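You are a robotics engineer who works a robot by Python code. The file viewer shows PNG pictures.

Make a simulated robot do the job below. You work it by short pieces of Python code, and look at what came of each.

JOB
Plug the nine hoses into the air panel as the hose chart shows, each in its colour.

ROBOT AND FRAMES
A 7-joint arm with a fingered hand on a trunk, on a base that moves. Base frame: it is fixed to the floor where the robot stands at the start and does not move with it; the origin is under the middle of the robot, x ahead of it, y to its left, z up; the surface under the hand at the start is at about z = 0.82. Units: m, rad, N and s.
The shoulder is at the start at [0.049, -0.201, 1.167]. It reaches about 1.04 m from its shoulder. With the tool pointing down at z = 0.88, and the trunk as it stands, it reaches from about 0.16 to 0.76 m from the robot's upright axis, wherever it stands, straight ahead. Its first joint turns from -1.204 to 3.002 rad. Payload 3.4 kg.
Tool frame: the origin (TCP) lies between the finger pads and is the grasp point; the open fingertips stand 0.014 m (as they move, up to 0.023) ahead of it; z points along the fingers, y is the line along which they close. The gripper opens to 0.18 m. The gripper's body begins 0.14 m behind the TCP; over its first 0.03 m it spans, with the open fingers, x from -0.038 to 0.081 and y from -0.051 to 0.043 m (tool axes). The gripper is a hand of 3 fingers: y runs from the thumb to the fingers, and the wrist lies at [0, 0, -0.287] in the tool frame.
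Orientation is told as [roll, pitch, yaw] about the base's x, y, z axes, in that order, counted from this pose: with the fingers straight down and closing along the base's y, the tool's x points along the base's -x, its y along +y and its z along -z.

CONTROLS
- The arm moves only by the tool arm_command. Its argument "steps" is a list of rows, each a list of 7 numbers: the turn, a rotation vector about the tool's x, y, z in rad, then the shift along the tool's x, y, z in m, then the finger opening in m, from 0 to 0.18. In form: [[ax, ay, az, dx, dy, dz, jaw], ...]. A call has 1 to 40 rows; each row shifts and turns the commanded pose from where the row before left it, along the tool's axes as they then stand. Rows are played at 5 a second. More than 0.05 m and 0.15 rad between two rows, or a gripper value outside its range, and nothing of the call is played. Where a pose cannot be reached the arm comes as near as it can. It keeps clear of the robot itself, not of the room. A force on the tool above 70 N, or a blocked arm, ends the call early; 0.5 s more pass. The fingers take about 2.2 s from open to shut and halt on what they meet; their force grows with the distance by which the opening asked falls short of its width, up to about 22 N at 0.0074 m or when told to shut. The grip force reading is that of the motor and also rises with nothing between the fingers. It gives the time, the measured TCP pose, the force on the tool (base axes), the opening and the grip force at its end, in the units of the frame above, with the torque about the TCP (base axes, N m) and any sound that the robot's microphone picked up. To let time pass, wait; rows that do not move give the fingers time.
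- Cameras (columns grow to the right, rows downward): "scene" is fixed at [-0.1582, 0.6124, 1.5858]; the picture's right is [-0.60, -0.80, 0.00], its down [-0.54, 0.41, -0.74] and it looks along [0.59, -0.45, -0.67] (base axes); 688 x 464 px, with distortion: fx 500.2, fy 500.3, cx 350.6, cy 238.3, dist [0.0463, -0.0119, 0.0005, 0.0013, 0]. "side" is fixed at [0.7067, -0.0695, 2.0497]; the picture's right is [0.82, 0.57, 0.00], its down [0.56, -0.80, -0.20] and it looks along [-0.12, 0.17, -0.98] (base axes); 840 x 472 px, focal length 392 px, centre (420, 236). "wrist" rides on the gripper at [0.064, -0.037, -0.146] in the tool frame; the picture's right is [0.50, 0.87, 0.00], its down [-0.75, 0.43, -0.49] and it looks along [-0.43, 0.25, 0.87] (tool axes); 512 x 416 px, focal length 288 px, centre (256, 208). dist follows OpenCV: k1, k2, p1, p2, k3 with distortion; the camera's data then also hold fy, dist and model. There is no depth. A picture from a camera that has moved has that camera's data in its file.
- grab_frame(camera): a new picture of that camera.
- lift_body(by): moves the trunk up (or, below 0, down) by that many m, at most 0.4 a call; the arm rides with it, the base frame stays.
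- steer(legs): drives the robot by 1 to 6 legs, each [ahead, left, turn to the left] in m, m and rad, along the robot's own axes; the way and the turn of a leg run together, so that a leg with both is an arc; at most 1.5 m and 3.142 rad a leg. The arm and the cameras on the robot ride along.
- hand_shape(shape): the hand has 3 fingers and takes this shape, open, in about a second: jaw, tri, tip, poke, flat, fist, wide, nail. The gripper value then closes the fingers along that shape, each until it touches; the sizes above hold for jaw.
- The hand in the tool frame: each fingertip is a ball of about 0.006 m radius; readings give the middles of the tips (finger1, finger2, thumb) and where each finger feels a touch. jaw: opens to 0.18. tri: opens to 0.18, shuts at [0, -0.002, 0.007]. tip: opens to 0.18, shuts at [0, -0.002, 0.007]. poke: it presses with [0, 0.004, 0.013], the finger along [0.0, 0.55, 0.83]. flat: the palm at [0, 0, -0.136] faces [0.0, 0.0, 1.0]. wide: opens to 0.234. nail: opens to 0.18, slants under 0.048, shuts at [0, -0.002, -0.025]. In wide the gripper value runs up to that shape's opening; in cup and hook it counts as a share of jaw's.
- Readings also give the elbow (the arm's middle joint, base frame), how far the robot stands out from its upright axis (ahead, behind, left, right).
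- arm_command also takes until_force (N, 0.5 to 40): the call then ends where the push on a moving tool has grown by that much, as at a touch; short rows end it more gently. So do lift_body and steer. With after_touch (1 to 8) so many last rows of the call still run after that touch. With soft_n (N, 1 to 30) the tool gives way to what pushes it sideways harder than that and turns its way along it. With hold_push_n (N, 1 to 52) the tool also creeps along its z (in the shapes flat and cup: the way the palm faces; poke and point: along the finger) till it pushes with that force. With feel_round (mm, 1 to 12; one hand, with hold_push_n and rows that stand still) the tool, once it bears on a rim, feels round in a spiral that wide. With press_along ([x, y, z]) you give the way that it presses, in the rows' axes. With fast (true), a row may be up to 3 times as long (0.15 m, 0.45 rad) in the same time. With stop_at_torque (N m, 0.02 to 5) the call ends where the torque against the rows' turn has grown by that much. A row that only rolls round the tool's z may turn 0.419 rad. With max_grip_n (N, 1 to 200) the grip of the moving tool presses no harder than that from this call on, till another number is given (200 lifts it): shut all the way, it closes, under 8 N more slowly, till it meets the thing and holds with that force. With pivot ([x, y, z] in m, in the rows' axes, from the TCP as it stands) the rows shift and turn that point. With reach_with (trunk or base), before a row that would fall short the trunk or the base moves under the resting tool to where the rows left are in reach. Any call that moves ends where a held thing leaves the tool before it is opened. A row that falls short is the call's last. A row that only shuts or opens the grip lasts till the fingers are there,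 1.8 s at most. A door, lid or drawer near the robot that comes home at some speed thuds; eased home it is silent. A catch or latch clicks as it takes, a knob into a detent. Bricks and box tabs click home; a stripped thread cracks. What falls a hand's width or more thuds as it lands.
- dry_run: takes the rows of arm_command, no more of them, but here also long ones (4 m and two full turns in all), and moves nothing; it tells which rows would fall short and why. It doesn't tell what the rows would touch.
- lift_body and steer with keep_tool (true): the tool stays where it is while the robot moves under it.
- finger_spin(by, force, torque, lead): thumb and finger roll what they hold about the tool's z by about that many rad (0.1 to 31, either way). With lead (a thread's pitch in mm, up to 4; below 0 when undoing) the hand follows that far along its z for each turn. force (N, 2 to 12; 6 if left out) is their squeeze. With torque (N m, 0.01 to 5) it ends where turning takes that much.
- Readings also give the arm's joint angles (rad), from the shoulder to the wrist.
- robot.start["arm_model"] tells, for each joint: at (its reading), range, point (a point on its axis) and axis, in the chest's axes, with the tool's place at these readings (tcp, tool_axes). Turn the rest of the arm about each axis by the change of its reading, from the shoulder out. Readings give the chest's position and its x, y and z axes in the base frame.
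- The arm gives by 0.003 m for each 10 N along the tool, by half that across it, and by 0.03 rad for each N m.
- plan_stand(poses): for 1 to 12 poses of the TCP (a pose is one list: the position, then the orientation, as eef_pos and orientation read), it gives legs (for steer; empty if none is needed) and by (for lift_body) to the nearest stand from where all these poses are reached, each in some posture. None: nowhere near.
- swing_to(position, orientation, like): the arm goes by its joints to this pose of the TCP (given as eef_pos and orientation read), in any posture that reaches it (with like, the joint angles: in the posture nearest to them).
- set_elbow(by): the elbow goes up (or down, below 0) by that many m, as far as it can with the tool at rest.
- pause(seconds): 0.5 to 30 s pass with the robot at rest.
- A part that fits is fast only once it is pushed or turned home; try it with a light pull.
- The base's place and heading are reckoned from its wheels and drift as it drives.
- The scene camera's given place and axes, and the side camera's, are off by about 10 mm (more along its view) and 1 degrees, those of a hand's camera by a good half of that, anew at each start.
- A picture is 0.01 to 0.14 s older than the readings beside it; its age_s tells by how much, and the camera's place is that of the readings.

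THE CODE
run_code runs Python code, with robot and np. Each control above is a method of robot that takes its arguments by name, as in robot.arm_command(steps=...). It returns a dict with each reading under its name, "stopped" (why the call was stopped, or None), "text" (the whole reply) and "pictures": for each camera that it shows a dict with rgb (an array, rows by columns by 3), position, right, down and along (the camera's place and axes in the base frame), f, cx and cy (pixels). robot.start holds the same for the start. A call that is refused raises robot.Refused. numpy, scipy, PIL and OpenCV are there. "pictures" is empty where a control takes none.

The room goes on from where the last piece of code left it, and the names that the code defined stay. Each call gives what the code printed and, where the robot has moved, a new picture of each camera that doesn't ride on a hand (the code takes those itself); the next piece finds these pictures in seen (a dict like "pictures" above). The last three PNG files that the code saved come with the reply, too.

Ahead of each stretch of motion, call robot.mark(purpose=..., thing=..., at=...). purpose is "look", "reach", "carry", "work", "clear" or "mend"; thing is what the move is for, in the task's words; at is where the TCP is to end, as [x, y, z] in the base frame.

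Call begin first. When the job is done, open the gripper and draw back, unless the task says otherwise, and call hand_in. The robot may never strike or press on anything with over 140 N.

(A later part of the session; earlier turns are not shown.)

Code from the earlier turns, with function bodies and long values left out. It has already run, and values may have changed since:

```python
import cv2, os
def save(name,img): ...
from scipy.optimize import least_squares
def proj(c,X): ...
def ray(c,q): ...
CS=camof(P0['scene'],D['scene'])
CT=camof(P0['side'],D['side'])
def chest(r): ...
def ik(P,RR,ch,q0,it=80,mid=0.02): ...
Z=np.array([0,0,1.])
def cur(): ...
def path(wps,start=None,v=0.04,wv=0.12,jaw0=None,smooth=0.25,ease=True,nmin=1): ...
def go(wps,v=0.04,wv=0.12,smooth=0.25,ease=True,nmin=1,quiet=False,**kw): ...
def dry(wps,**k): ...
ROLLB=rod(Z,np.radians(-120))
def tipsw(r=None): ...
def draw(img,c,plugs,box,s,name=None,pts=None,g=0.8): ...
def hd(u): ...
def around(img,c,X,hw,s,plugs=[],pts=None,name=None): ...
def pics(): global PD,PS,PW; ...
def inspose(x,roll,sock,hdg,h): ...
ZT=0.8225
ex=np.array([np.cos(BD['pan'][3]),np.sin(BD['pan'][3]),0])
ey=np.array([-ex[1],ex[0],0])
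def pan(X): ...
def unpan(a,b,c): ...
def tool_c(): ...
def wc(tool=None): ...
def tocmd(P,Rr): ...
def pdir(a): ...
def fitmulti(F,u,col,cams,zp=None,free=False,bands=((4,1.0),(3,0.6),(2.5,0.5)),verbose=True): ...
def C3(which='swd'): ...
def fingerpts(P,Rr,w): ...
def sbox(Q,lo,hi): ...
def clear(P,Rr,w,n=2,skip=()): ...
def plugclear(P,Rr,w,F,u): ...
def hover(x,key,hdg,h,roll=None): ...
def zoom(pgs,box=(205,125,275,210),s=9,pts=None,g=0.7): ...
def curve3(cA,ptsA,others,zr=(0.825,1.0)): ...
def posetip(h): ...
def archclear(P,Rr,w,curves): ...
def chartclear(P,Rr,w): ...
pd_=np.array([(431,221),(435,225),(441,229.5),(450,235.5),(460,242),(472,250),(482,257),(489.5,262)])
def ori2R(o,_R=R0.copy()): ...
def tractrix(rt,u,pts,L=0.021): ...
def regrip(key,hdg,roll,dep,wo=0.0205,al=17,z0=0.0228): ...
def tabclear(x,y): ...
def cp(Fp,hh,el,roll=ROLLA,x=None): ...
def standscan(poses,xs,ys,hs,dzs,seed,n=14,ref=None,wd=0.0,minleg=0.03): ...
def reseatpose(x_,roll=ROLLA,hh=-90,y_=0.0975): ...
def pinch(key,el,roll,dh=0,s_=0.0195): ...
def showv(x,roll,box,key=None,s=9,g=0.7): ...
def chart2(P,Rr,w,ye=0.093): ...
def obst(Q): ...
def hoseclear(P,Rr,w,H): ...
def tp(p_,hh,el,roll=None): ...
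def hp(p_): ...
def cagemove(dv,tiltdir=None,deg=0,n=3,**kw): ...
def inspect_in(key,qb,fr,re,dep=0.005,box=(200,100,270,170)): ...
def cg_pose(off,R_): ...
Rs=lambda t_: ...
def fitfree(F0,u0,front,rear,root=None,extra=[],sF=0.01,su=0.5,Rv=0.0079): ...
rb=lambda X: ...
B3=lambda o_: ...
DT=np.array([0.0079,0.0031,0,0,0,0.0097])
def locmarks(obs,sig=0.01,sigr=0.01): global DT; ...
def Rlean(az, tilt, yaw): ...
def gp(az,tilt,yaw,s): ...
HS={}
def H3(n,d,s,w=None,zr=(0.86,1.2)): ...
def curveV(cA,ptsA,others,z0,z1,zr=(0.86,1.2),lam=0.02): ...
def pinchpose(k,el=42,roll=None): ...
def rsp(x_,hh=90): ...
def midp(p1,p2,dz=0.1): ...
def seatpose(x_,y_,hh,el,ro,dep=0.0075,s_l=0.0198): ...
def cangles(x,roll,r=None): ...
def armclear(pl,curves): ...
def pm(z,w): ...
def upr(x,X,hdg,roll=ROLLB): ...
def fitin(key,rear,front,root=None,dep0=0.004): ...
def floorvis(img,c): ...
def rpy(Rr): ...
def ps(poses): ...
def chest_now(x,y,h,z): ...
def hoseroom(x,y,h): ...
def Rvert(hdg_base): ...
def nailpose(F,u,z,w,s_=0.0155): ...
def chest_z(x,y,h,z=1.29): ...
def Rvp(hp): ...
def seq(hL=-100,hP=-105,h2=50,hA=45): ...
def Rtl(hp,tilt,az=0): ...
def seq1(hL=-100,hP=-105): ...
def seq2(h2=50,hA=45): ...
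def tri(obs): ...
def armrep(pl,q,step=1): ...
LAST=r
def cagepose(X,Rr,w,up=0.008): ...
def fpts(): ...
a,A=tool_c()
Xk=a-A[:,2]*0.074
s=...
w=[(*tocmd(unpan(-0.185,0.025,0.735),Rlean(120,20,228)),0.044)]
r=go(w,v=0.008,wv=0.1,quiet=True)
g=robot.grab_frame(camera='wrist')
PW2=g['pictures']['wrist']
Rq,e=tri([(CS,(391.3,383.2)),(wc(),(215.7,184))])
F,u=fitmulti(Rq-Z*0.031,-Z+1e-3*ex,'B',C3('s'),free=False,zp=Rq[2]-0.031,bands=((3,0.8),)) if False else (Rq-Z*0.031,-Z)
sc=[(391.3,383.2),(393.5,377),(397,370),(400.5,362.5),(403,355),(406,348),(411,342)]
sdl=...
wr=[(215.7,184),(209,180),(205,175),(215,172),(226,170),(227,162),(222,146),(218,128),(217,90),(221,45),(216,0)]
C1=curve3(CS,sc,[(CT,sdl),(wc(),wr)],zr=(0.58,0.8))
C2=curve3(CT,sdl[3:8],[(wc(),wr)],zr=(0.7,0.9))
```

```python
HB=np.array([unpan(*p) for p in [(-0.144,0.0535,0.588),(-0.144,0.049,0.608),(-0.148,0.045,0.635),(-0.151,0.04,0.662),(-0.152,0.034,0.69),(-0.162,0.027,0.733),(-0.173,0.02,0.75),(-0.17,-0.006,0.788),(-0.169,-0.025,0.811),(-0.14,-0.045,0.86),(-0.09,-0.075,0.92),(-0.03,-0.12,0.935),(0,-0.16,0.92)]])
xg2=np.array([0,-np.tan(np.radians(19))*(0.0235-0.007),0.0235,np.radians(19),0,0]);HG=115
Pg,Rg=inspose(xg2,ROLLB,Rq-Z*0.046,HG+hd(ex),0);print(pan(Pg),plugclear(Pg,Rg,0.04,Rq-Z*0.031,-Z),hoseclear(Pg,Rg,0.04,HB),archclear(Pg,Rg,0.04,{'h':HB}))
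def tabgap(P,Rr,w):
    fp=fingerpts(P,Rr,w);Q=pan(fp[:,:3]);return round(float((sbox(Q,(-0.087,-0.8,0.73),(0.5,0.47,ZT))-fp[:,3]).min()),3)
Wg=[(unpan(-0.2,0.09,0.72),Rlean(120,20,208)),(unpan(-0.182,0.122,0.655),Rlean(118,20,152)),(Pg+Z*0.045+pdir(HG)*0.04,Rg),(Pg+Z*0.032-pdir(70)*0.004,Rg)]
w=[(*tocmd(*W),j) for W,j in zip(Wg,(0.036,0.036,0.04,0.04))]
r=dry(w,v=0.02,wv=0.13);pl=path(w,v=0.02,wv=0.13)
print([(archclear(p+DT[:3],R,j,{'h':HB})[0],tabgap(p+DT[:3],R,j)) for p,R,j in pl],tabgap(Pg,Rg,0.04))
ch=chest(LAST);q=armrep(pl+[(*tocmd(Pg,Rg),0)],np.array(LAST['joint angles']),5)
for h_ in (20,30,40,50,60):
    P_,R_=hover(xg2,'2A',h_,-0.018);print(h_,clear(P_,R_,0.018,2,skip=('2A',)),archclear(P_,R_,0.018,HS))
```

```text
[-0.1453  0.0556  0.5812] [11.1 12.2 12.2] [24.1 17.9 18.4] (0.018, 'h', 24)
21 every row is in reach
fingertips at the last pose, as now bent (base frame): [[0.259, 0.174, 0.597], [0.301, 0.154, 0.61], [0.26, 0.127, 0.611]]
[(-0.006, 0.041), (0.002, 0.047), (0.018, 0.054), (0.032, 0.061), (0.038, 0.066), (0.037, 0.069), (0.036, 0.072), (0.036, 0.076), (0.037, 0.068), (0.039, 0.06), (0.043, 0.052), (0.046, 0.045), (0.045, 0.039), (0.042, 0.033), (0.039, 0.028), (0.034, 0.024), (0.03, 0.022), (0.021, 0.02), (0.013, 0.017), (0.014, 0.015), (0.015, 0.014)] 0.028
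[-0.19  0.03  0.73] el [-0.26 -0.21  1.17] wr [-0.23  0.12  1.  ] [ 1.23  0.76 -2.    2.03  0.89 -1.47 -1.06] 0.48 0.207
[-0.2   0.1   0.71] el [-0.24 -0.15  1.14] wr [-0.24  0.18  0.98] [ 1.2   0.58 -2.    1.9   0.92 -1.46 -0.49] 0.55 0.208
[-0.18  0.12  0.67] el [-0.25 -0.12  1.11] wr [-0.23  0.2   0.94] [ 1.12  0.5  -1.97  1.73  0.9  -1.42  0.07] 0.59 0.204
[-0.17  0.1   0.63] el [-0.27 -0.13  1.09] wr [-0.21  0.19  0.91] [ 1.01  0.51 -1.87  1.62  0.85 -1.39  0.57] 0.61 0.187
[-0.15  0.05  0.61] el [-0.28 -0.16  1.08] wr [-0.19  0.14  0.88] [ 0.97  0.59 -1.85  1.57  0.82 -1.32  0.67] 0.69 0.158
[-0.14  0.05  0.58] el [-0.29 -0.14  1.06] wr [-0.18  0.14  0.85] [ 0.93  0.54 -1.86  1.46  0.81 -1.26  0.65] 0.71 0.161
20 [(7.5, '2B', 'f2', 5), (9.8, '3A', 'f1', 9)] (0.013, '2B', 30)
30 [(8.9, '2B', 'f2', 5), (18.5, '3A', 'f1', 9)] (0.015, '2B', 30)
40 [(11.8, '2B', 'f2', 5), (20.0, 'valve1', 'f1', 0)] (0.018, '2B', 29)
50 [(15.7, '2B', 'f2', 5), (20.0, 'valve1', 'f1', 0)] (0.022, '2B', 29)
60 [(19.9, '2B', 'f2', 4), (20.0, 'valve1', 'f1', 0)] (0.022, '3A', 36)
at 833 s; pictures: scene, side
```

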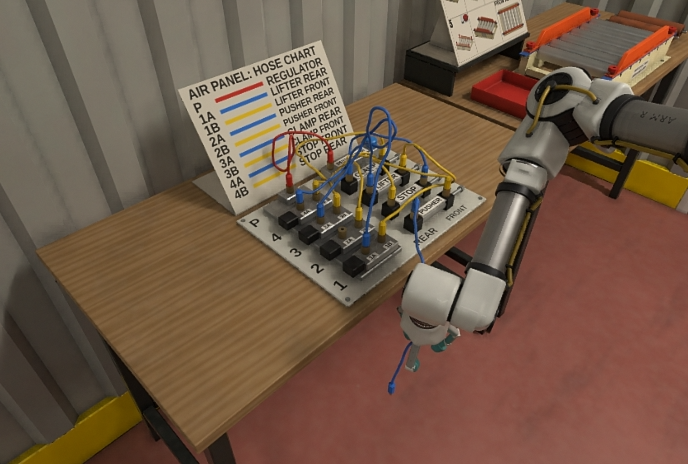

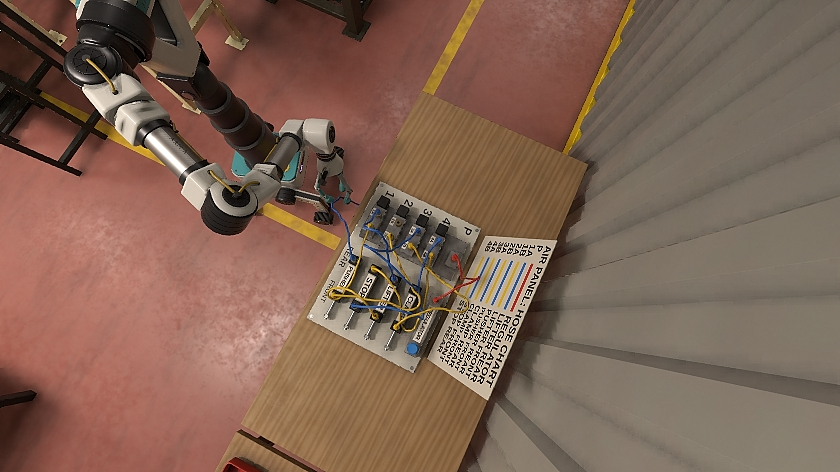

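```python
import inspect
np.set_printoptions(precision=4,suppress=True,linewidth=160)
print('cur',pan(cur()[0]),cur()[1])
for p in w: print(pan(p[0]),'z',p[1][:,2].round(2),'y',p[1][:,1].round(2),p[2])
print('Pg',pan(Pg),Rg)
print('HB',pan(HB)[::2])
print('xg2',xg2,'ROLLB',ROLLB)
pics()
from PIL import Image
Image.fromarray(PW['rgb']).resize((1024,832),Image.BICUBIC).save('w.png')
Image.fromarray(PS['rgb']).resize((1376,928),Image.BICUBIC).save('s.png')
```

```text
cur [-0.1846  0.0246  0.736 ] [[-0.102  -0.9724  0.21  ]
 [-0.961   0.0418 -0.2734]
 [ 0.2571 -0.2297 -0.9387]]
[-0.1996  0.0891  0.72  ] z [ 0.21 -0.27 -0.94] y [-0.88  0.36 -0.3 ] 0.036
[-0.1816  0.1211  0.655 ] z [ 0.2  -0.28 -0.94] y [-0.14  0.94 -0.31] 0.036
[-0.1618  0.0909  0.6262] z [ 0.18 -0.27 -0.95] y [ 0.47  0.87 -0.16] 0.04
[-0.1463  0.0509  0.6132] z [ 0.18 -0.27 -0.95] y [ 0.47  0.87 -0.16] 0.04
Pg [-0.1453  0.0556  0.5812] [[-0.8682  0.4628  0.1792]
 [ 0.4084  0.8714 -0.2718]
 [-0.282  -0.1628 -0.9455]]
HB [[-0.144   0.0535  0.588 ]
 [-0.148   0.045   0.635 ]
 [-0.152   0.034   0.69  ]
 [-0.173   0.02    0.75  ]
 [-0.169  -0.025   0.811 ]
 [-0.09   -0.075   0.92  ]
 [-0.     -0.16    0.92  ]]
xg2 [ 0.     -0.0057  0.0235  0.3316  0.      0.    ] ROLLB [[-0.5    0.866  0.   ]
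 [-0.866 -0.5    0.   ]
 [ 0.     0.     1.   ]]
at 833 s; pictures: w.png, s.png
```

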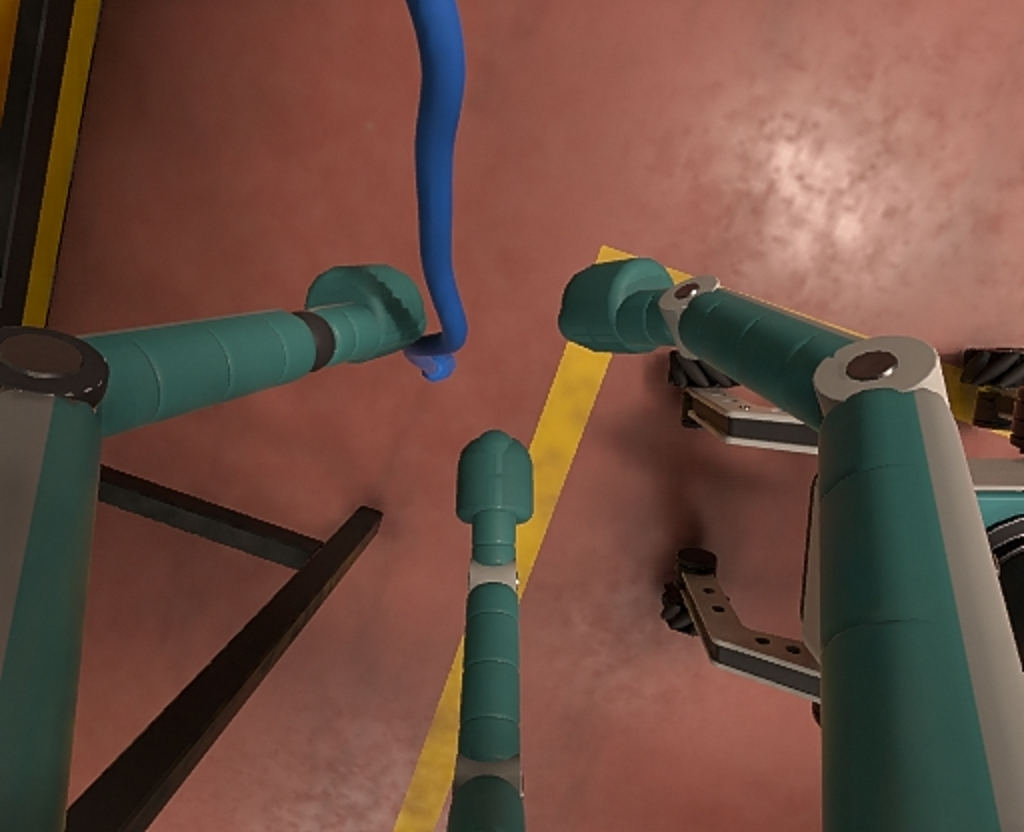

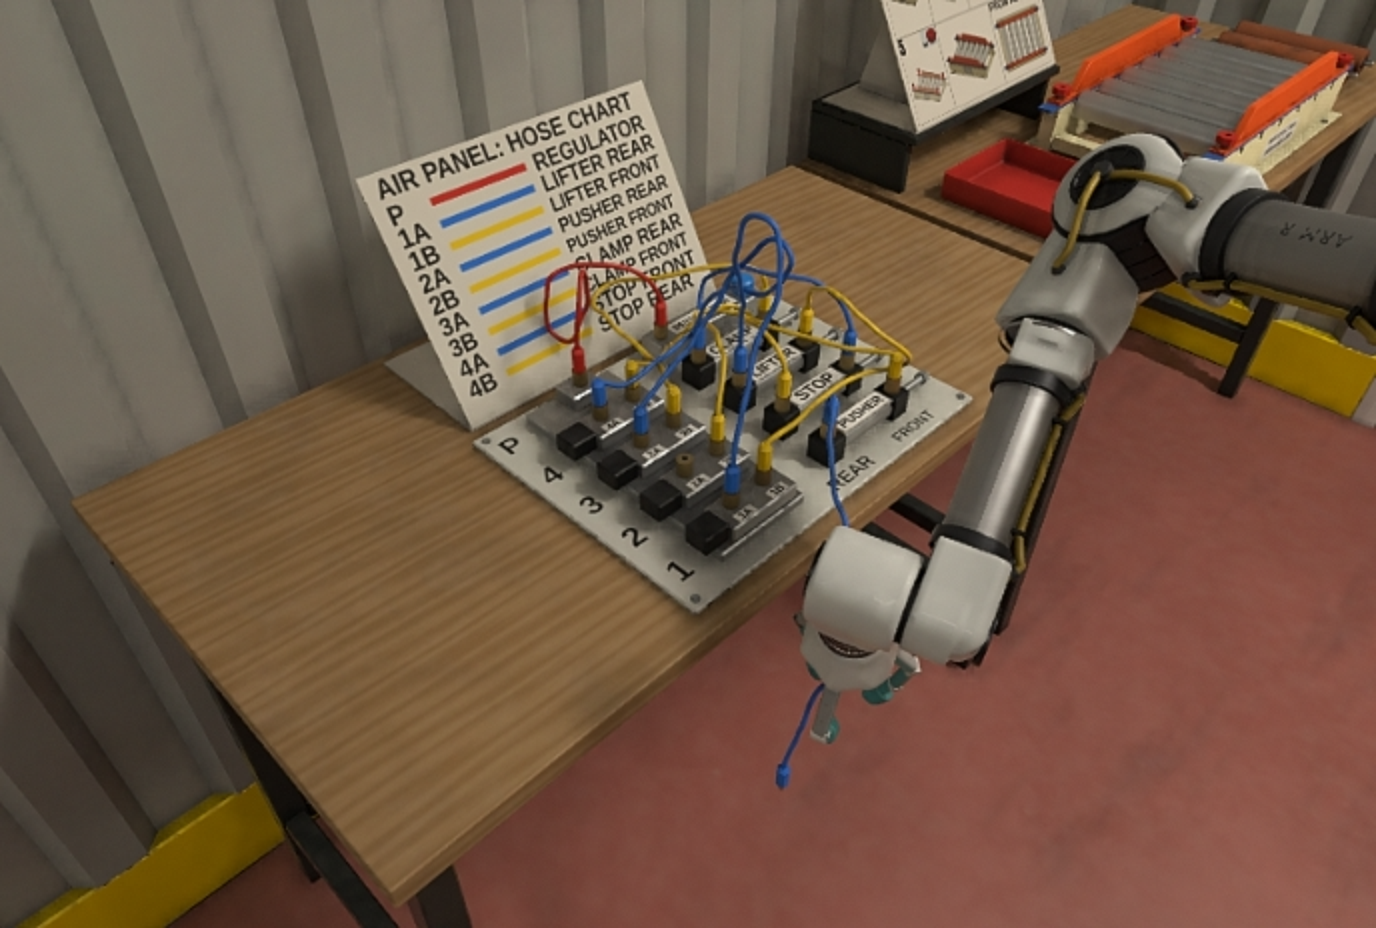

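```python
a0,A0=cur()
tp=tipsw();print('tips',pan(tp))
gapdir=(tp[0]+tp[2])/2-tp[1];print('gap heading',np.degrees(np.arctan2(gapdir@ey,gapdir@ex)),gapdir)
for hdg_ in (90,108,125,140):
    W=[(a0+pdir(hdg_)*0.03,A0,0.044)]+w
    pl=path(W,v=0.02,wv=0.13)
    print(hdg_,len(pl))
    for p in pl[:8]: print('   ',hoseclear(p[0]+DT[:3],p[1],p[2],HB),end='')
    print('\n min',np.min([hoseclear(p[0]+DT[:3],p[1],p[2],HB) for p in pl],0),min(tabgap(p[0],p[1],p[2]) for p in pl))
print(hoseclear(a0+DT[:3],A0,0.044,HB))
Image.fromarray(draw(PW['rgb'],wc(),[],(130,0,390,300),3,None,list(np.vstack([np.linspace(a,b,4) for a,b in zip(HB[:-5],HB[1:-4])])),g=0.8).astype('uint8')).save('a.png')
```

```text
tips [[-0.2024  0.0022  0.7308]
 [-0.1914  0.0479  0.719 ]
 [-0.157   0.0173  0.7356]]
gap heading -72.91757372120573 [ 0.0172 -0.036   0.0142]
90 21
    [26.7 34.  -3.3]    [27.2 45.6  7.2]    [39.  58.4 18.9]    [54.6 69.7 29.7]    [67.3 79.  38. ]    [73.  81.2 38. ]    [77.1 80.8 36.2]    [79.6 80.4 35.6]
 min [14.7 13.7 -3.3] 0.014
108 21
    [29.1 35.7 -5.4]    [33.1 49.2  5.7]    [44.1 61.3 19.2]    [57.  71.  29.7]    [67.7 79.2 38. ]    [73.  81.2 38. ]    [77.1 80.8 36.2]    [79.6 80.4 35.6]
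 min [14.7 13.7 -5.4] 0.014
125 21
    [31.4 36.8 -7.4]    [38.3 51.4  5. ]    [47.8 62.6 18.2]    [58.5 71.3 28.9]    [67.9 79.2 37.8]    [73.  81.2 38. ]    [77.1 80.8 36.2]    [79.6 80.4 35.6]
 min [14.7 13.7 -7.4] 0.014
140 21
    [33.2 37.3 -7.1]    [42.3 52.2  3.1]    [50.1 62.6 16.2]    [59.2 70.9 27.7]    [67.9 79.1 37.6]    [73.  81.2 38. ]    [77.1 80.8 36.2]    [79.6 80.4 35.6]
 min [14.7 13.7 -7.1] 0.014
[29.6 28.6  1.1]
at 833 s; pictures: a.png
```

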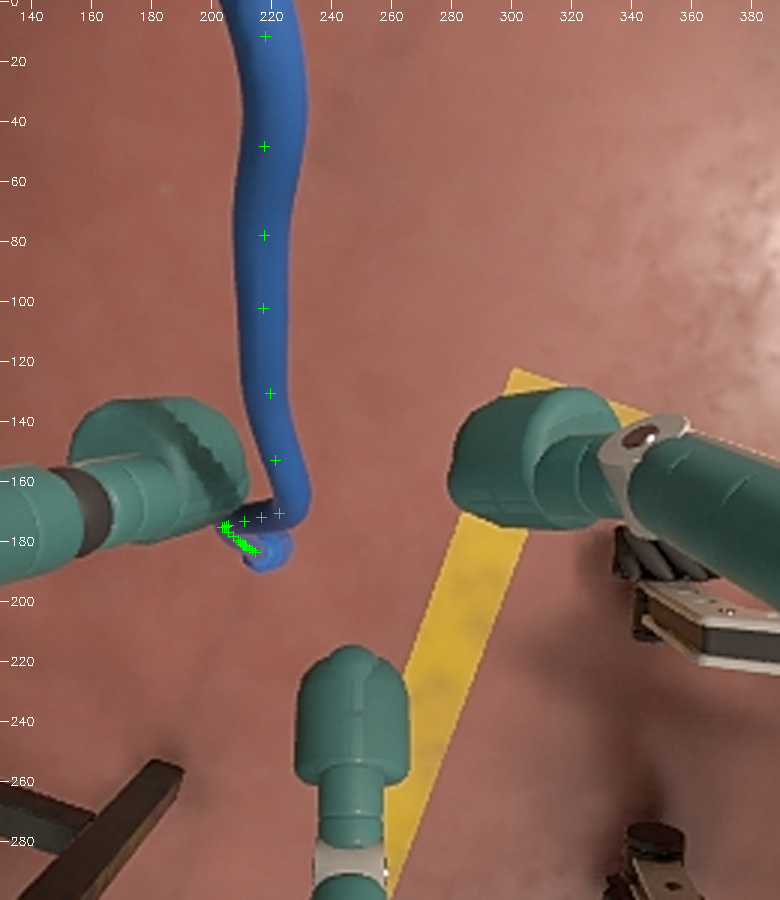

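```python
for hdg_ in (40,55,70):
    W=[(a0+pdir(hdg_)*0.016,A0,0.044),(a0+pdir(hdg_)*0.016+pdir(105)*0.028,A0,0.044)]+w
    pl=path(W,v=0.004,wv=0.03)
    print(hdg_,len(pl),' min',np.min([hoseclear(p[0]+DT[:3],p[1],p[2],HB) for p in pl],0),min(tabgap(p[0],p[1],p[2]) for p in pl), [tabgap(p[0],p[1],p[2]) for p in pl[:14:2]])
```

```text
40 90  min [14.7 13.6  1.2] 0.014 [0.037, 0.031, 0.027, 0.028, 0.03, 0.032, 0.036]
55 90  min [14.7 13.6  0.5] 0.014 [0.037, 0.033, 0.03, 0.031, 0.033, 0.035, 0.039]
70 90  min [14.7 13.6 -0.7] 0.014 [0.037, 0.035, 0.034, 0.035, 0.037, 0.039, 0.042]
at 833 s; pictures: none, as the robot has not moved
```

```python
W=[(a0+pdir(45)*0.016,A0,0.044),(a0+pdir(45)*0.016+pdir(105)*0.028,A0,0.044)]+w
r=dry(W,v=0.018,wv=0.13)
assert 'every row' in r['text']
pl=path(W,v=0.018,wv=0.13);print(np.min([hoseclear(p[0]+DT[:3],p[1],p[2],HB) for p in pl],0))
robot.mark(purpose='reach',thing='free plug of the last blue hose',at=[float(v_) for v_ in Pg])
r=go(W,v=0.018,wv=0.13)
pics()
Image.fromarray(PW['rgb']).resize((1024,832),Image.BICUBIC).save('w.png')
```

```text
23 every row is in reach
fingertips at the last pose, as now bent (base frame): [[0.259, 0.174, 0.596], [0.3, 0.154, 0.61], [0.26, 0.127, 0.611]]
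[14.7 13.8  2.3]
t 838.4 p [0.2718, 0.1527, 0.6124] o [-0.171, -0.286, -0.446] F [0.2, 0.0, 0.7] T [0.03, -0.01, -0.02] w 0.0402 g 0.0 stop None
  q [0.929, 0.602, -1.792, 1.581, 0.787, -1.346, 0.649] tips [[0.0225, 0.0125, 0.0073], [-0.0232, 0.0129, 0.0067], [-0.0003, -0.0269, 0.0072]]
  > joints allow a turn about the tool's z of: [3.665, -3.84]
  rows 23 err mm [-0.  -1.6 -0.8] rot [-0.001  0.     0.001]
at 840 s; pictures: scene, side, w.png
```

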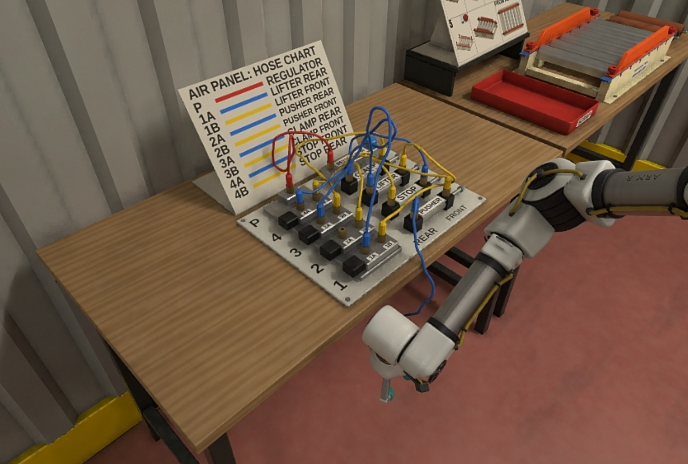

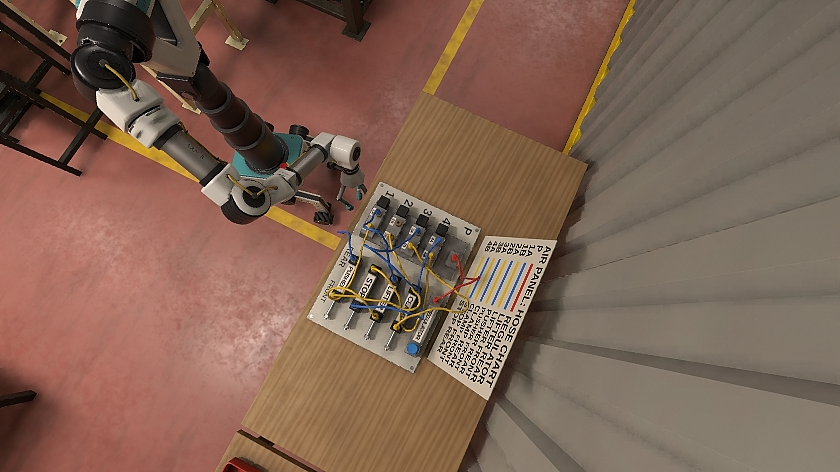

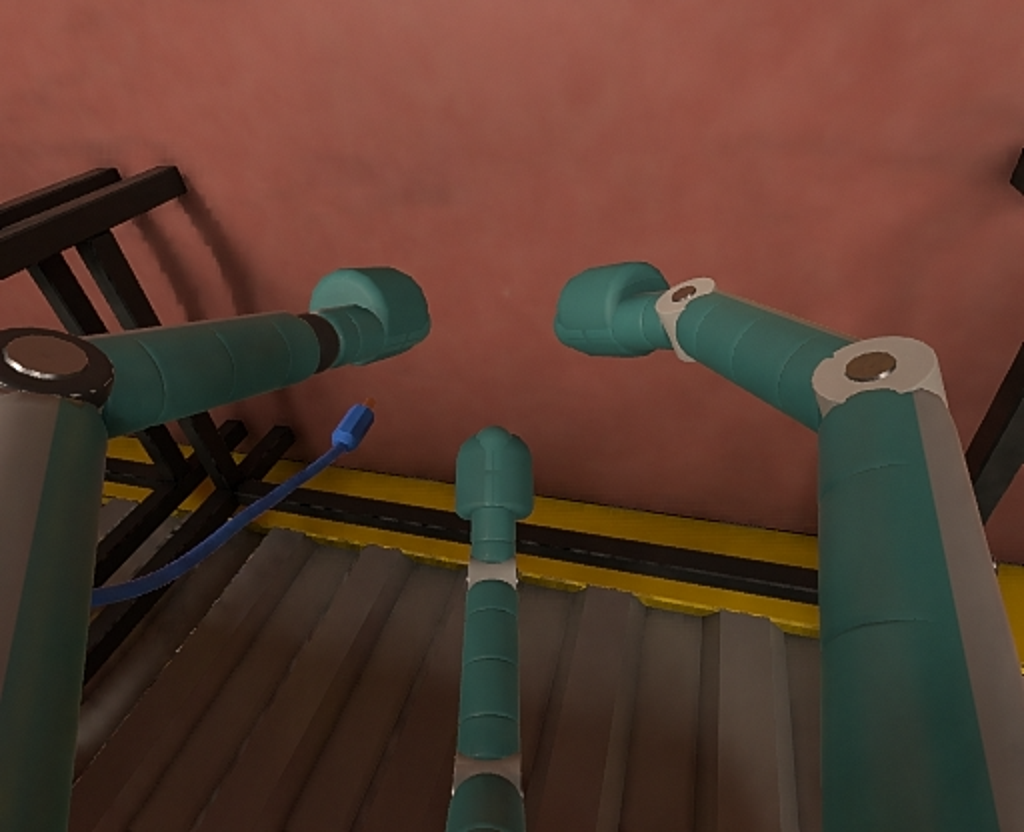

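```python
import time
ims=[]
for i in range(6):
    r_=robot.grab_frame(camera='wrist');p_=r_['pictures']['wrist'];ims.append(p_['rgb'][130:330,20:260]);print(r_.get('time'),r_['text'][:60])
Image.fromarray(np.vstack([np.hstack(ims[:3]),np.hstack(ims[3:])])).resize((1440,800),Image.BICUBIC).save('w.png')
pics()
Image.fromarray(PS['rgb'][180:440,300:520]).resize((880,1040),Image.BICUBIC).save('s.png')
Image.fromarray(PD['rgb'][130:320,270:440]).resize((850,950),Image.BICUBIC).save('d.png')
```

```text
None taken
None taken
None taken
None taken
None taken
None taken
at 841 s; pictures: w.png, s.png, d.png
```

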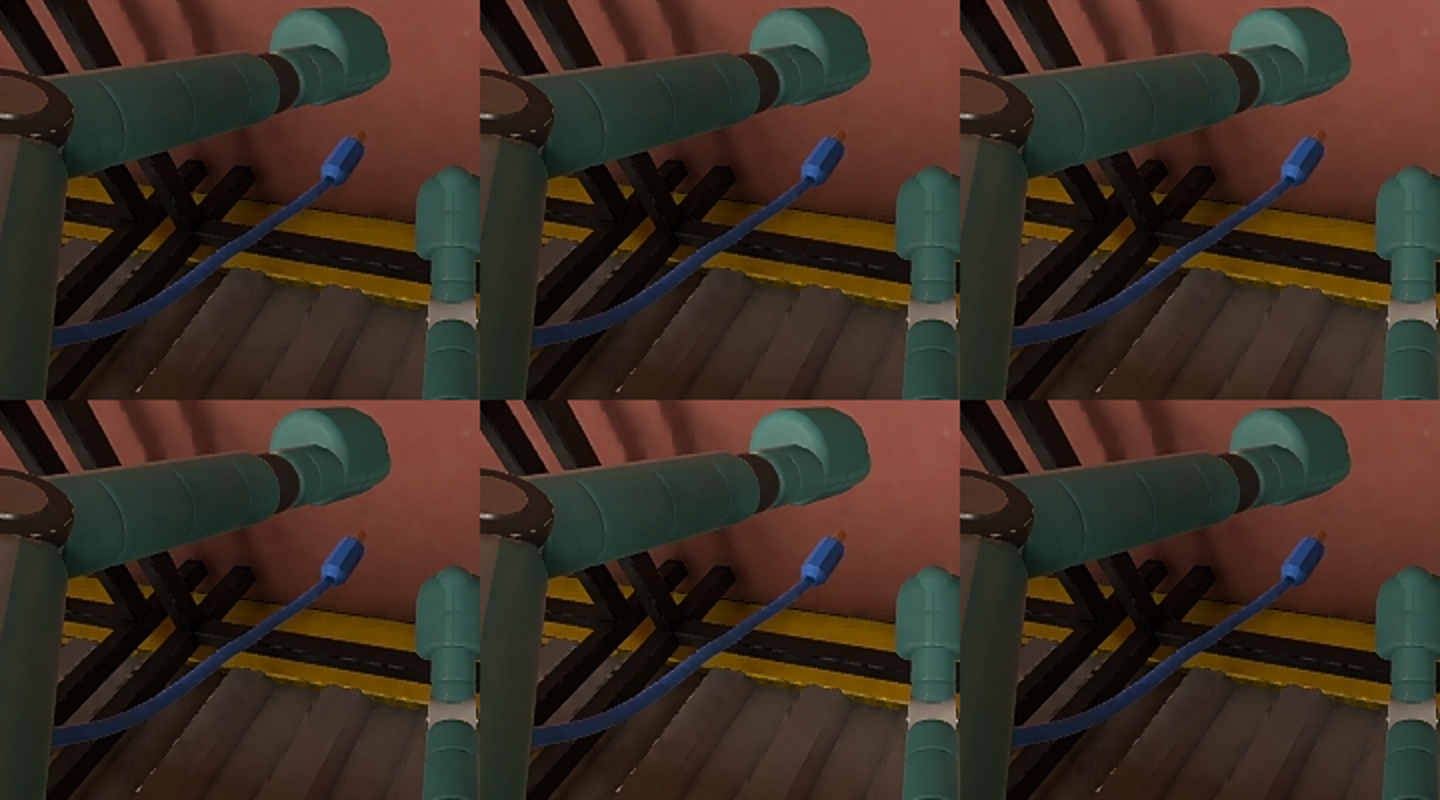

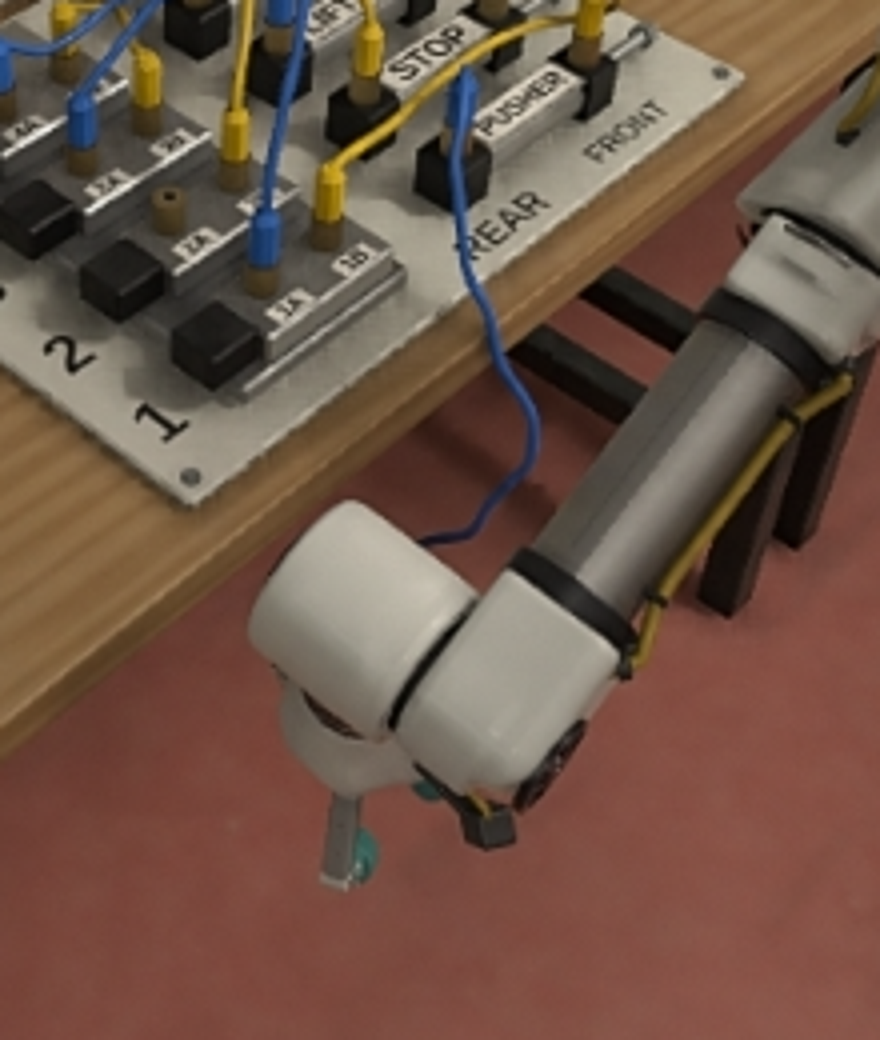

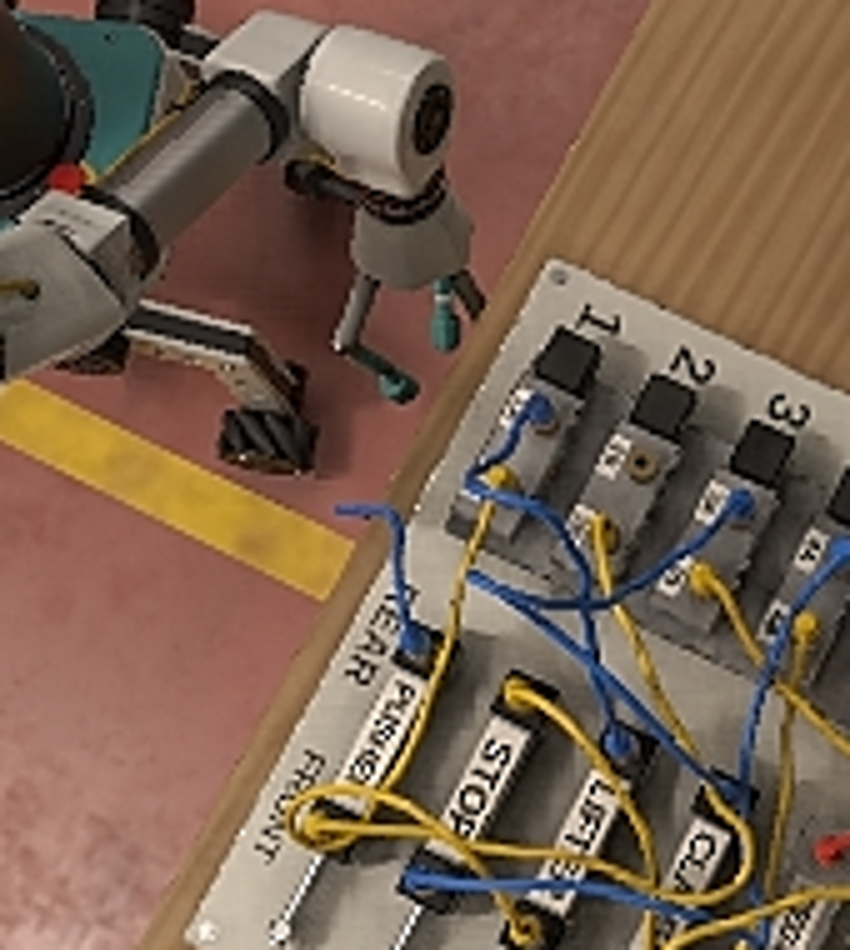

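```python
acc=np.mean([robot.grab_frame(camera='wrist')['pictures']['wrist']['rgb'].astype(float) for i in range(4)],0).astype('uint8')
save('a.png',draw(acc,wc(),[],(155,190,200,235),20,None,g=0.6))
```

```text
at 841 s; pictures: a.png
```

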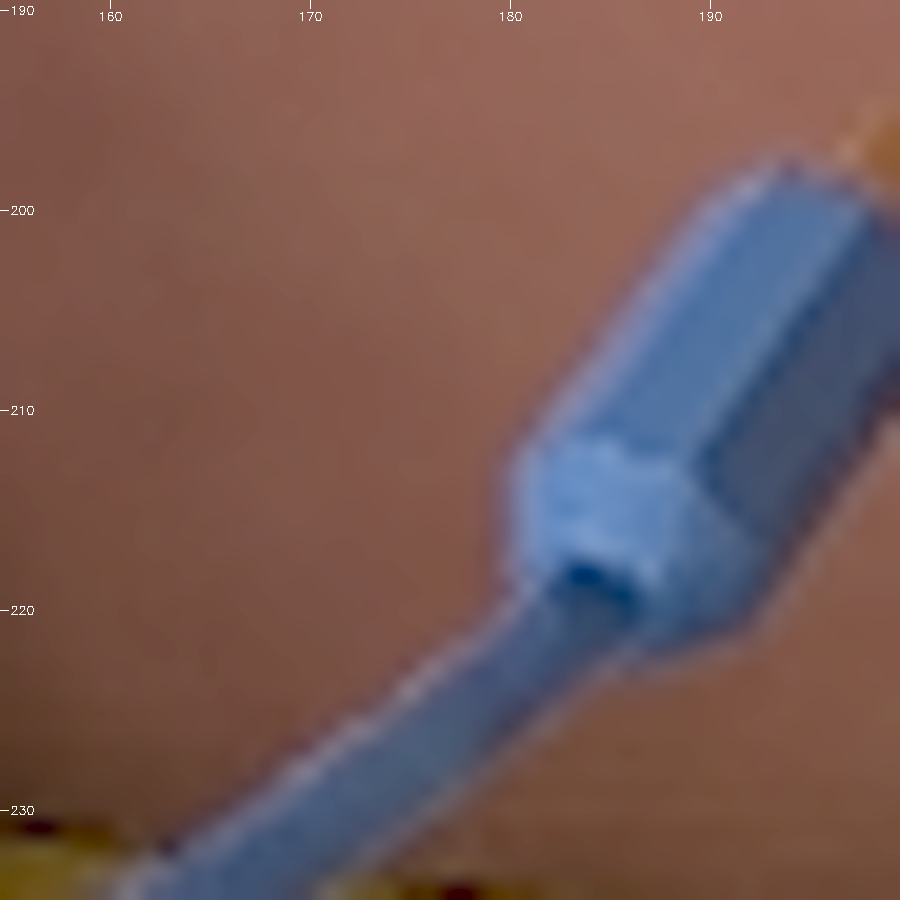

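```python
pics()
save('a.png',draw(acc,wc(),[],(170,185,215,230),20,None,g=0.6))
c=wc();print('cam',pan(c['t']))
for d in (0.26,0.28,0.30,0.32,0.34,0.36,0.38):
    X=c['t']+ray(c,np.array([190.,209.]))*d;print(d,pan(X),proj(CS,X).round(1),proj(CT,X).round(1),'width px',0.0155/((X-c['t'])@c['R'][:,2] if c['R'].shape==(3,3) else d)*288)
print(c.keys())
save('b.png',draw(PW['rgb'],wc(),[],(0,120,300,416),3,None,g=0.6))
```

```text
cam [-0.2336  0.1013  0.7342]
0.26 [-0.0831 -0.025   0.5639] [393.  352.6] [364.3 230.8] width px 17.606695217598574
0.28 [-0.0715 -0.0347  0.5508] [391.7 350.6] [366.2 235. ] width px 16.349074130627244
0.3 [-0.06   -0.0444  0.5377] [390.4 348.7] [368.1 239.1] width px 15.259135855252099
0.32 [-0.0484 -0.0541  0.5246] [389.1 346.8] [370.  243.2] width px 14.305439864298839
0.34 [-0.0368 -0.0639  0.5115] [387.9 345. ] [371.8 247.2] width px 13.463943401693026
0.36 [-0.0252 -0.0736  0.4984] [386.7 343.2] [373.6 251.2] width px 12.715946546043416
0.38 [-0.0137 -0.0833  0.4853] [385.5 341.5] [375.4 255.1] width px 12.046686201514813
dict_keys(['R', 't', 'f', 'fy', 'cx', 'cy', 'dist'])
at 841 s; pictures: a.png, b.png
```

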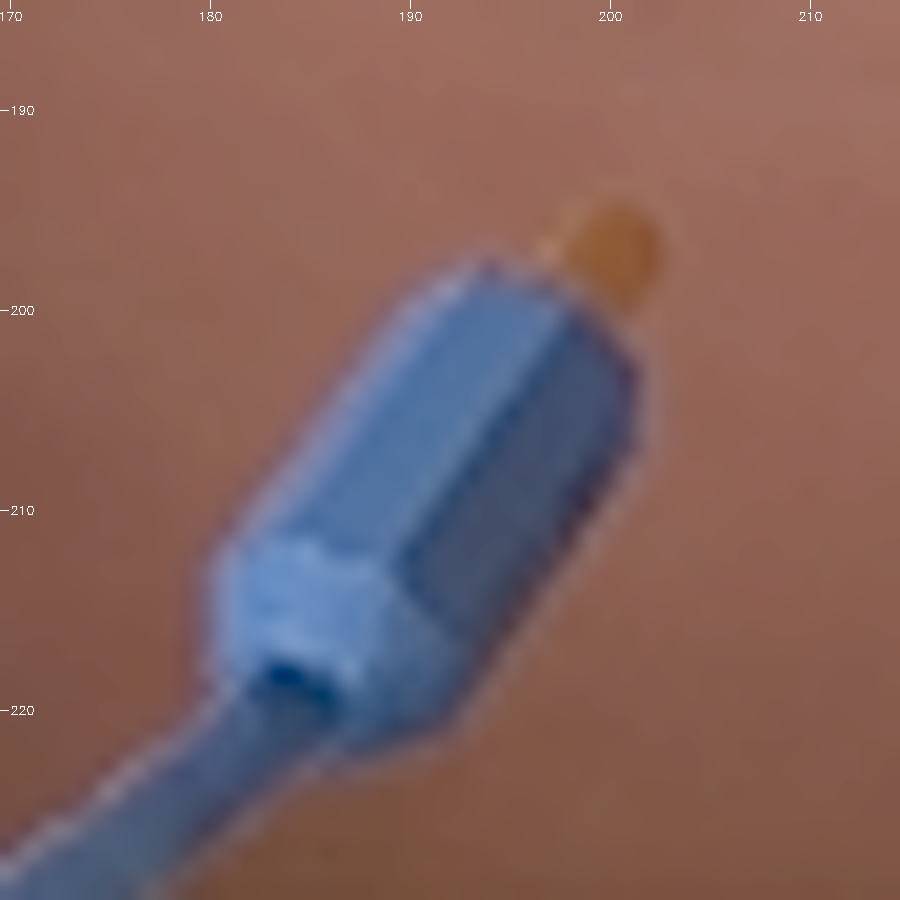

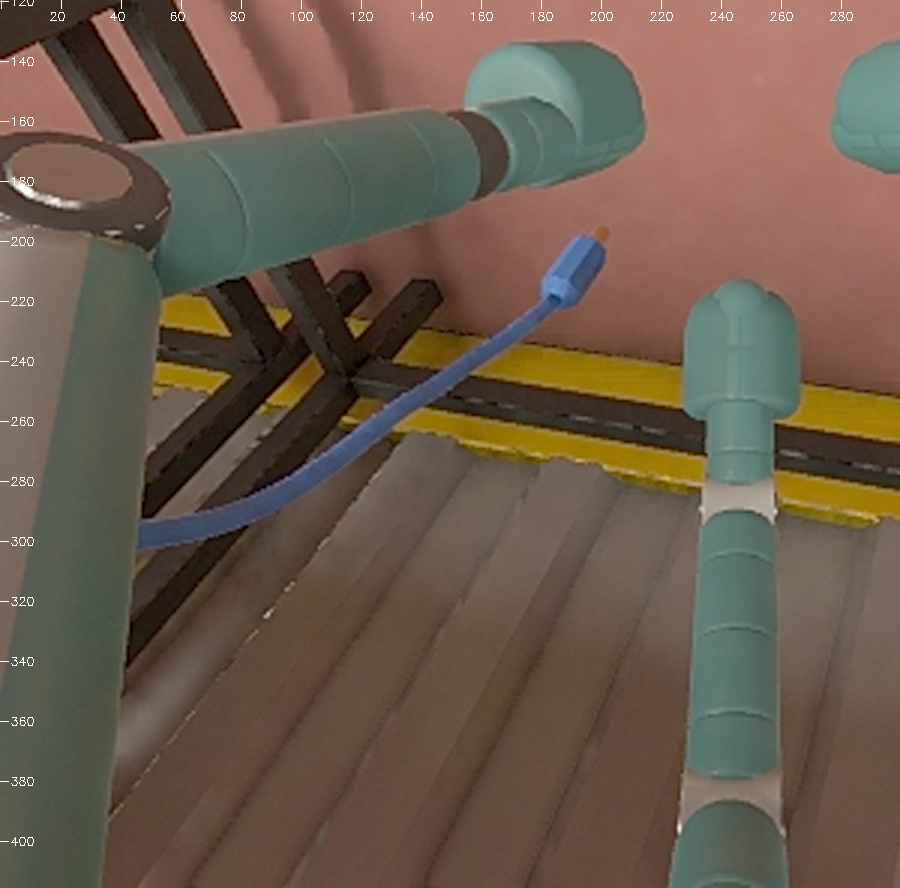

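```python
front=np.array([(190.5,199.8),(193.8,197.8),(198.3,200),(201.5,203.5),(201.3,207)]);rear=np.array([(180.3,213),(184,211.3),(189.3,212.6),(193,217),(192,220.7)])
F0=c['t']+ray(c,np.array([196.,203.]))*0.315
pg=fitfree(F0,-Z,front,rear,np.array([184.3,219]),extra=[(c,0.015,np.array([200.5,196.5]),0.8)],sF=0.05)
print(pan(pg[0]),pg[1]@np.array([ex,ey,Z]).T,'root',pan(pg[0]-pg[1]*0.031))
zoom([pg],box=(170,185,215,230),s=12)
os_=np.array([(415,198.7),(414.2,217.5),(415,240),(419.5,253.7),(423.7,268.7),(433,282.5),(432.5,295),(423.7,304.2),(417.5,313.7),(406.2,315.5)])-0.4
od_=np.array([(350,246),(349.4,234),(347,232),(338,232)])-0.4
ow_=np.array([(170,229.5),(150,243.5),(130,256),(110,272),(90,285),(70,294),(48,298)])
Rq=pg[0]-pg[1]*0.031
A_=unpan(np.array([0,-0.16,0.918]))
init=unpan(np.array([[0,-0.16,0.918],[-0.02,-0.14,0.94],[-0.05,-0.12,0.92],[-0.09,-0.11,0.87],[-0.12,-0.11,0.80],[-0.13,-0.12,0.75],[-0.1,-0.11,0.70],[-0.07,-0.09,0.65],[-0.06,-0.06,0.6],pan(Rq)]))
def dens(H,n=12): return np.vstack([np.linspace(a,b,n) for a,b in zip(H[:-1],H[1:])])
def resamp(H,n):
    s=np.r_[0,np.cumsum(np.linalg.norm(np.diff(H,axis=0),axis=1))];t=np.linspace(0,s[-1],n);return np.array([np.interp(t,s,H[:,i]) for i in range(3)]).T
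def pd_(Q,q):
    a,b=Q[:-1],Q[1:];t=np.clip(((q-a)*(b-a)).sum(1)/((b-a)**2).sum(1).clip(1e-9),0,1);return np.linalg.norm(a+(b-a)*t[:,None]-q,axis=1).min()
H0=resamp(init,17)
def fh(y):
    H=np.vstack([A_,y.reshape(-1,3),Rq]);o=[]
    for cam,ob,sg in((CS,os_,0.7),(CT,od_,0.7),(c,ow_,1.0)):
        Q=proj(cam,H[8:] if cam is c else H);o+=[pd_(Q,q)/sg for q in ob]
    L=np.linalg.norm(np.diff(H,axis=0),axis=1)
    return np.r_[o,(L-L.mean())/0.002,np.diff(H,2,axis=0).ravel()/0.012]
s=least_squares(fh,H0[1:-1].ravel(),x_scale=0.01,max_nfev=200);HB=np.vstack([A_,s.x.reshape(-1,3),Rq]);print(s.cost,np.linalg.norm(np.diff(HB,axis=0),axis=1).sum());print(pan(HB).round(3))
save('b.png',np.hstack([draw(PS['rgb'],CS,[],(360,180,460,380),4,None,list(HB)),draw(PD['rgb'],CT,[],(300,150,400,350),4,None,list(HB))]))
```

```text
cost 2.78 [[-0.7, -0.2], [-0.2, 0.6], [0.3, -0.6], [0.2, 0.0], [-0.1, 0.5], [0.4, -0.5], [0.3, -0.3], [-0.2, 0.5], [-0.8, -0.4], [0.6, -0.1], [-0.2, 1.3], [0.3, -0.2]]
[-0.0332 -0.0647  0.4964] [ 0.0189 -0.0252 -0.9995] root [-0.0338 -0.0639  0.5274]
Traceback (most recent call last):
  File "code466", line 11, in <module>
    A_=unpan(np.array([0,-0.16,0.918]))
TypeError: unpan() missing 2 required positional arguments: 'b' and 'c'
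at 841 s; pictures: a.png
```

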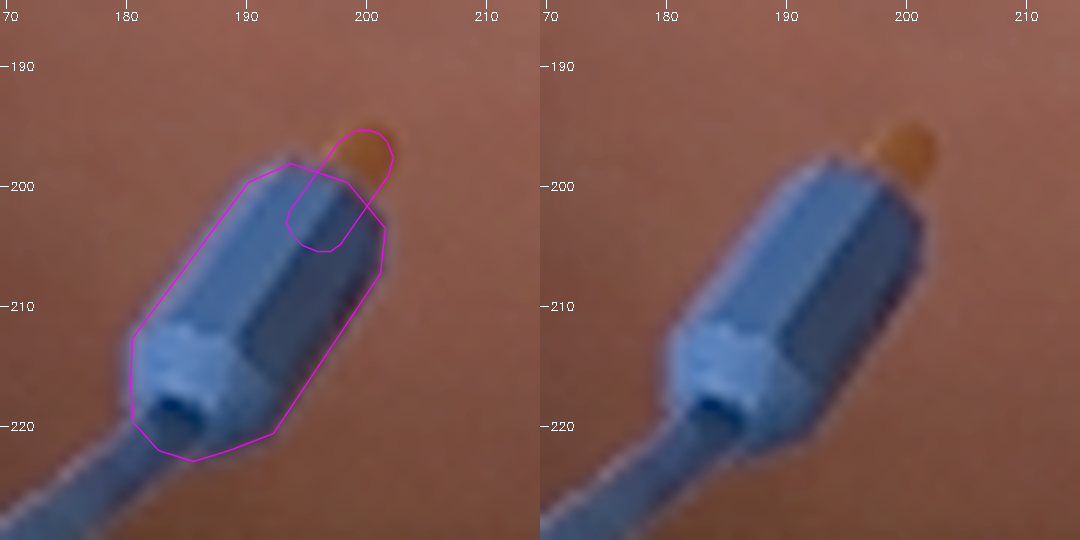

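```python
up_=lambda v:unpan(*v)
A_=up_([0,-0.16,0.918])
init=np.array([up_(v) for v in [[0,-0.16,0.918],[-0.02,-0.14,0.94],[-0.05,-0.12,0.92],[-0.09,-0.11,0.87],[-0.12,-0.11,0.80],[-0.13,-0.12,0.75],[-0.1,-0.11,0.70],[-0.07,-0.09,0.65],[-0.05,-0.07,0.6],pan(Rq)]])
def dens(H,n=12): return np.vstack([np.linspace(a,b,n) for a,b in zip(H[:-1],H[1:])])
def resamp(H,n):
    s=np.r_[0,np.cumsum(np.linalg.norm(np.diff(H,axis=0),axis=1))];t=np.linspace(0,s[-1],n);return np.array([np.interp(t,s,H[:,i]) for i in range(3)]).T
def pd_(Q,q):
    a,b=Q[:-1],Q[1:];t=np.clip(((q-a)*(b-a)).sum(1)/((b-a)**2).sum(1).clip(1e-9),0,1);return np.linalg.norm(a+(b-a)*t[:,None]-q,axis=1).min()
H0=resamp(init,17)
def fh(y):
    H=np.vstack([A_,y.reshape(-1,3),Rq]);o=[]
    for cam,ob,sg in((CS,os_,0.7),(CT,od_,0.7),(c,ow_,1.0)):
        Q=proj(cam,H[8:] if cam is c else H);o+=[pd_(Q,q)/sg for q in ob]
    L=np.linalg.norm(np.diff(H,axis=0),axis=1)
    return np.r_[o,(L-L.mean())/0.002,np.diff(H,2,axis=0).ravel()/0.012]
s=least_squares(fh,H0[1:-1].ravel(),x_scale=0.01,max_nfev=200);HB=np.vstack([A_,s.x.reshape(-1,3),Rq]);print(s.cost,np.linalg.norm(np.diff(HB,axis=0),axis=1).sum());print(pan(HB).round(3))
save('b.png',np.hstack([draw(PS['rgb'],CS,[],(360,180,460,380),4,None,list(HB)),draw(PD['rgb'],CT,[],(300,150,400,350),4,None,list(HB))]))
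save('c.png',draw(PS['rgb'],CS,[],(120,260,420,464),4,None,[up_([-0.087,y_,z_]) for y_ in (0.45,0.3,0.2) for z_ in (0.8225,0.79,0.76,0.73)],g=0.5))
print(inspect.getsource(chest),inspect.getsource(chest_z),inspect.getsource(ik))
```

```text
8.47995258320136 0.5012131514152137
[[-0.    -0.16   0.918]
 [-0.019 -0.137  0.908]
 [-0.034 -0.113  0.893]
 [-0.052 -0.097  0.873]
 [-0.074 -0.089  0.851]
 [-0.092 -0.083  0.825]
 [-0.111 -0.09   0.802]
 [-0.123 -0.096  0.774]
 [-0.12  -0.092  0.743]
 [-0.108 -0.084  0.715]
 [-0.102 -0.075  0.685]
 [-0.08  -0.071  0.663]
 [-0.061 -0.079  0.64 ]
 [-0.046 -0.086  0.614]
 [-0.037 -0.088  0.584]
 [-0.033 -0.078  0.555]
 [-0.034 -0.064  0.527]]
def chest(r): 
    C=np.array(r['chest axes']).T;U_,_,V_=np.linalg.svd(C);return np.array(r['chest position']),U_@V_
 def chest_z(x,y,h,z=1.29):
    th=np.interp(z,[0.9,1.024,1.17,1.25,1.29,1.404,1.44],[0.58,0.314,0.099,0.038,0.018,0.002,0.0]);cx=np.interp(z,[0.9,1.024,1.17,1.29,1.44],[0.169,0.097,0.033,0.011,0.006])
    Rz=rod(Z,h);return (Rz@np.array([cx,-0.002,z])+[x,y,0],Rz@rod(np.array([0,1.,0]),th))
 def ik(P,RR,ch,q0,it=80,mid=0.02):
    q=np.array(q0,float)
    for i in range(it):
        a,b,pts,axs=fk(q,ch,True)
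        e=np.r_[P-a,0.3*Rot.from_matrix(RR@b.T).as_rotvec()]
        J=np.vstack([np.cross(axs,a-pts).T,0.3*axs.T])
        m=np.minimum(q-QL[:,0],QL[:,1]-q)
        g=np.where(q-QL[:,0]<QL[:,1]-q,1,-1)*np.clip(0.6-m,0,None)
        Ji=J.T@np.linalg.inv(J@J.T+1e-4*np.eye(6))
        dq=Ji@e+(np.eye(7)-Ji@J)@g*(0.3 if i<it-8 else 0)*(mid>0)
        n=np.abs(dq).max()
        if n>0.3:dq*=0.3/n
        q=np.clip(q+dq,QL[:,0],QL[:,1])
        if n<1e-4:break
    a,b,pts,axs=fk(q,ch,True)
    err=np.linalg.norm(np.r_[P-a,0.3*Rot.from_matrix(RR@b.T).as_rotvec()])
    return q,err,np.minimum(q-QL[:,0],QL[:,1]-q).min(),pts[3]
at 841 s; pictures: b.png, c.png
```

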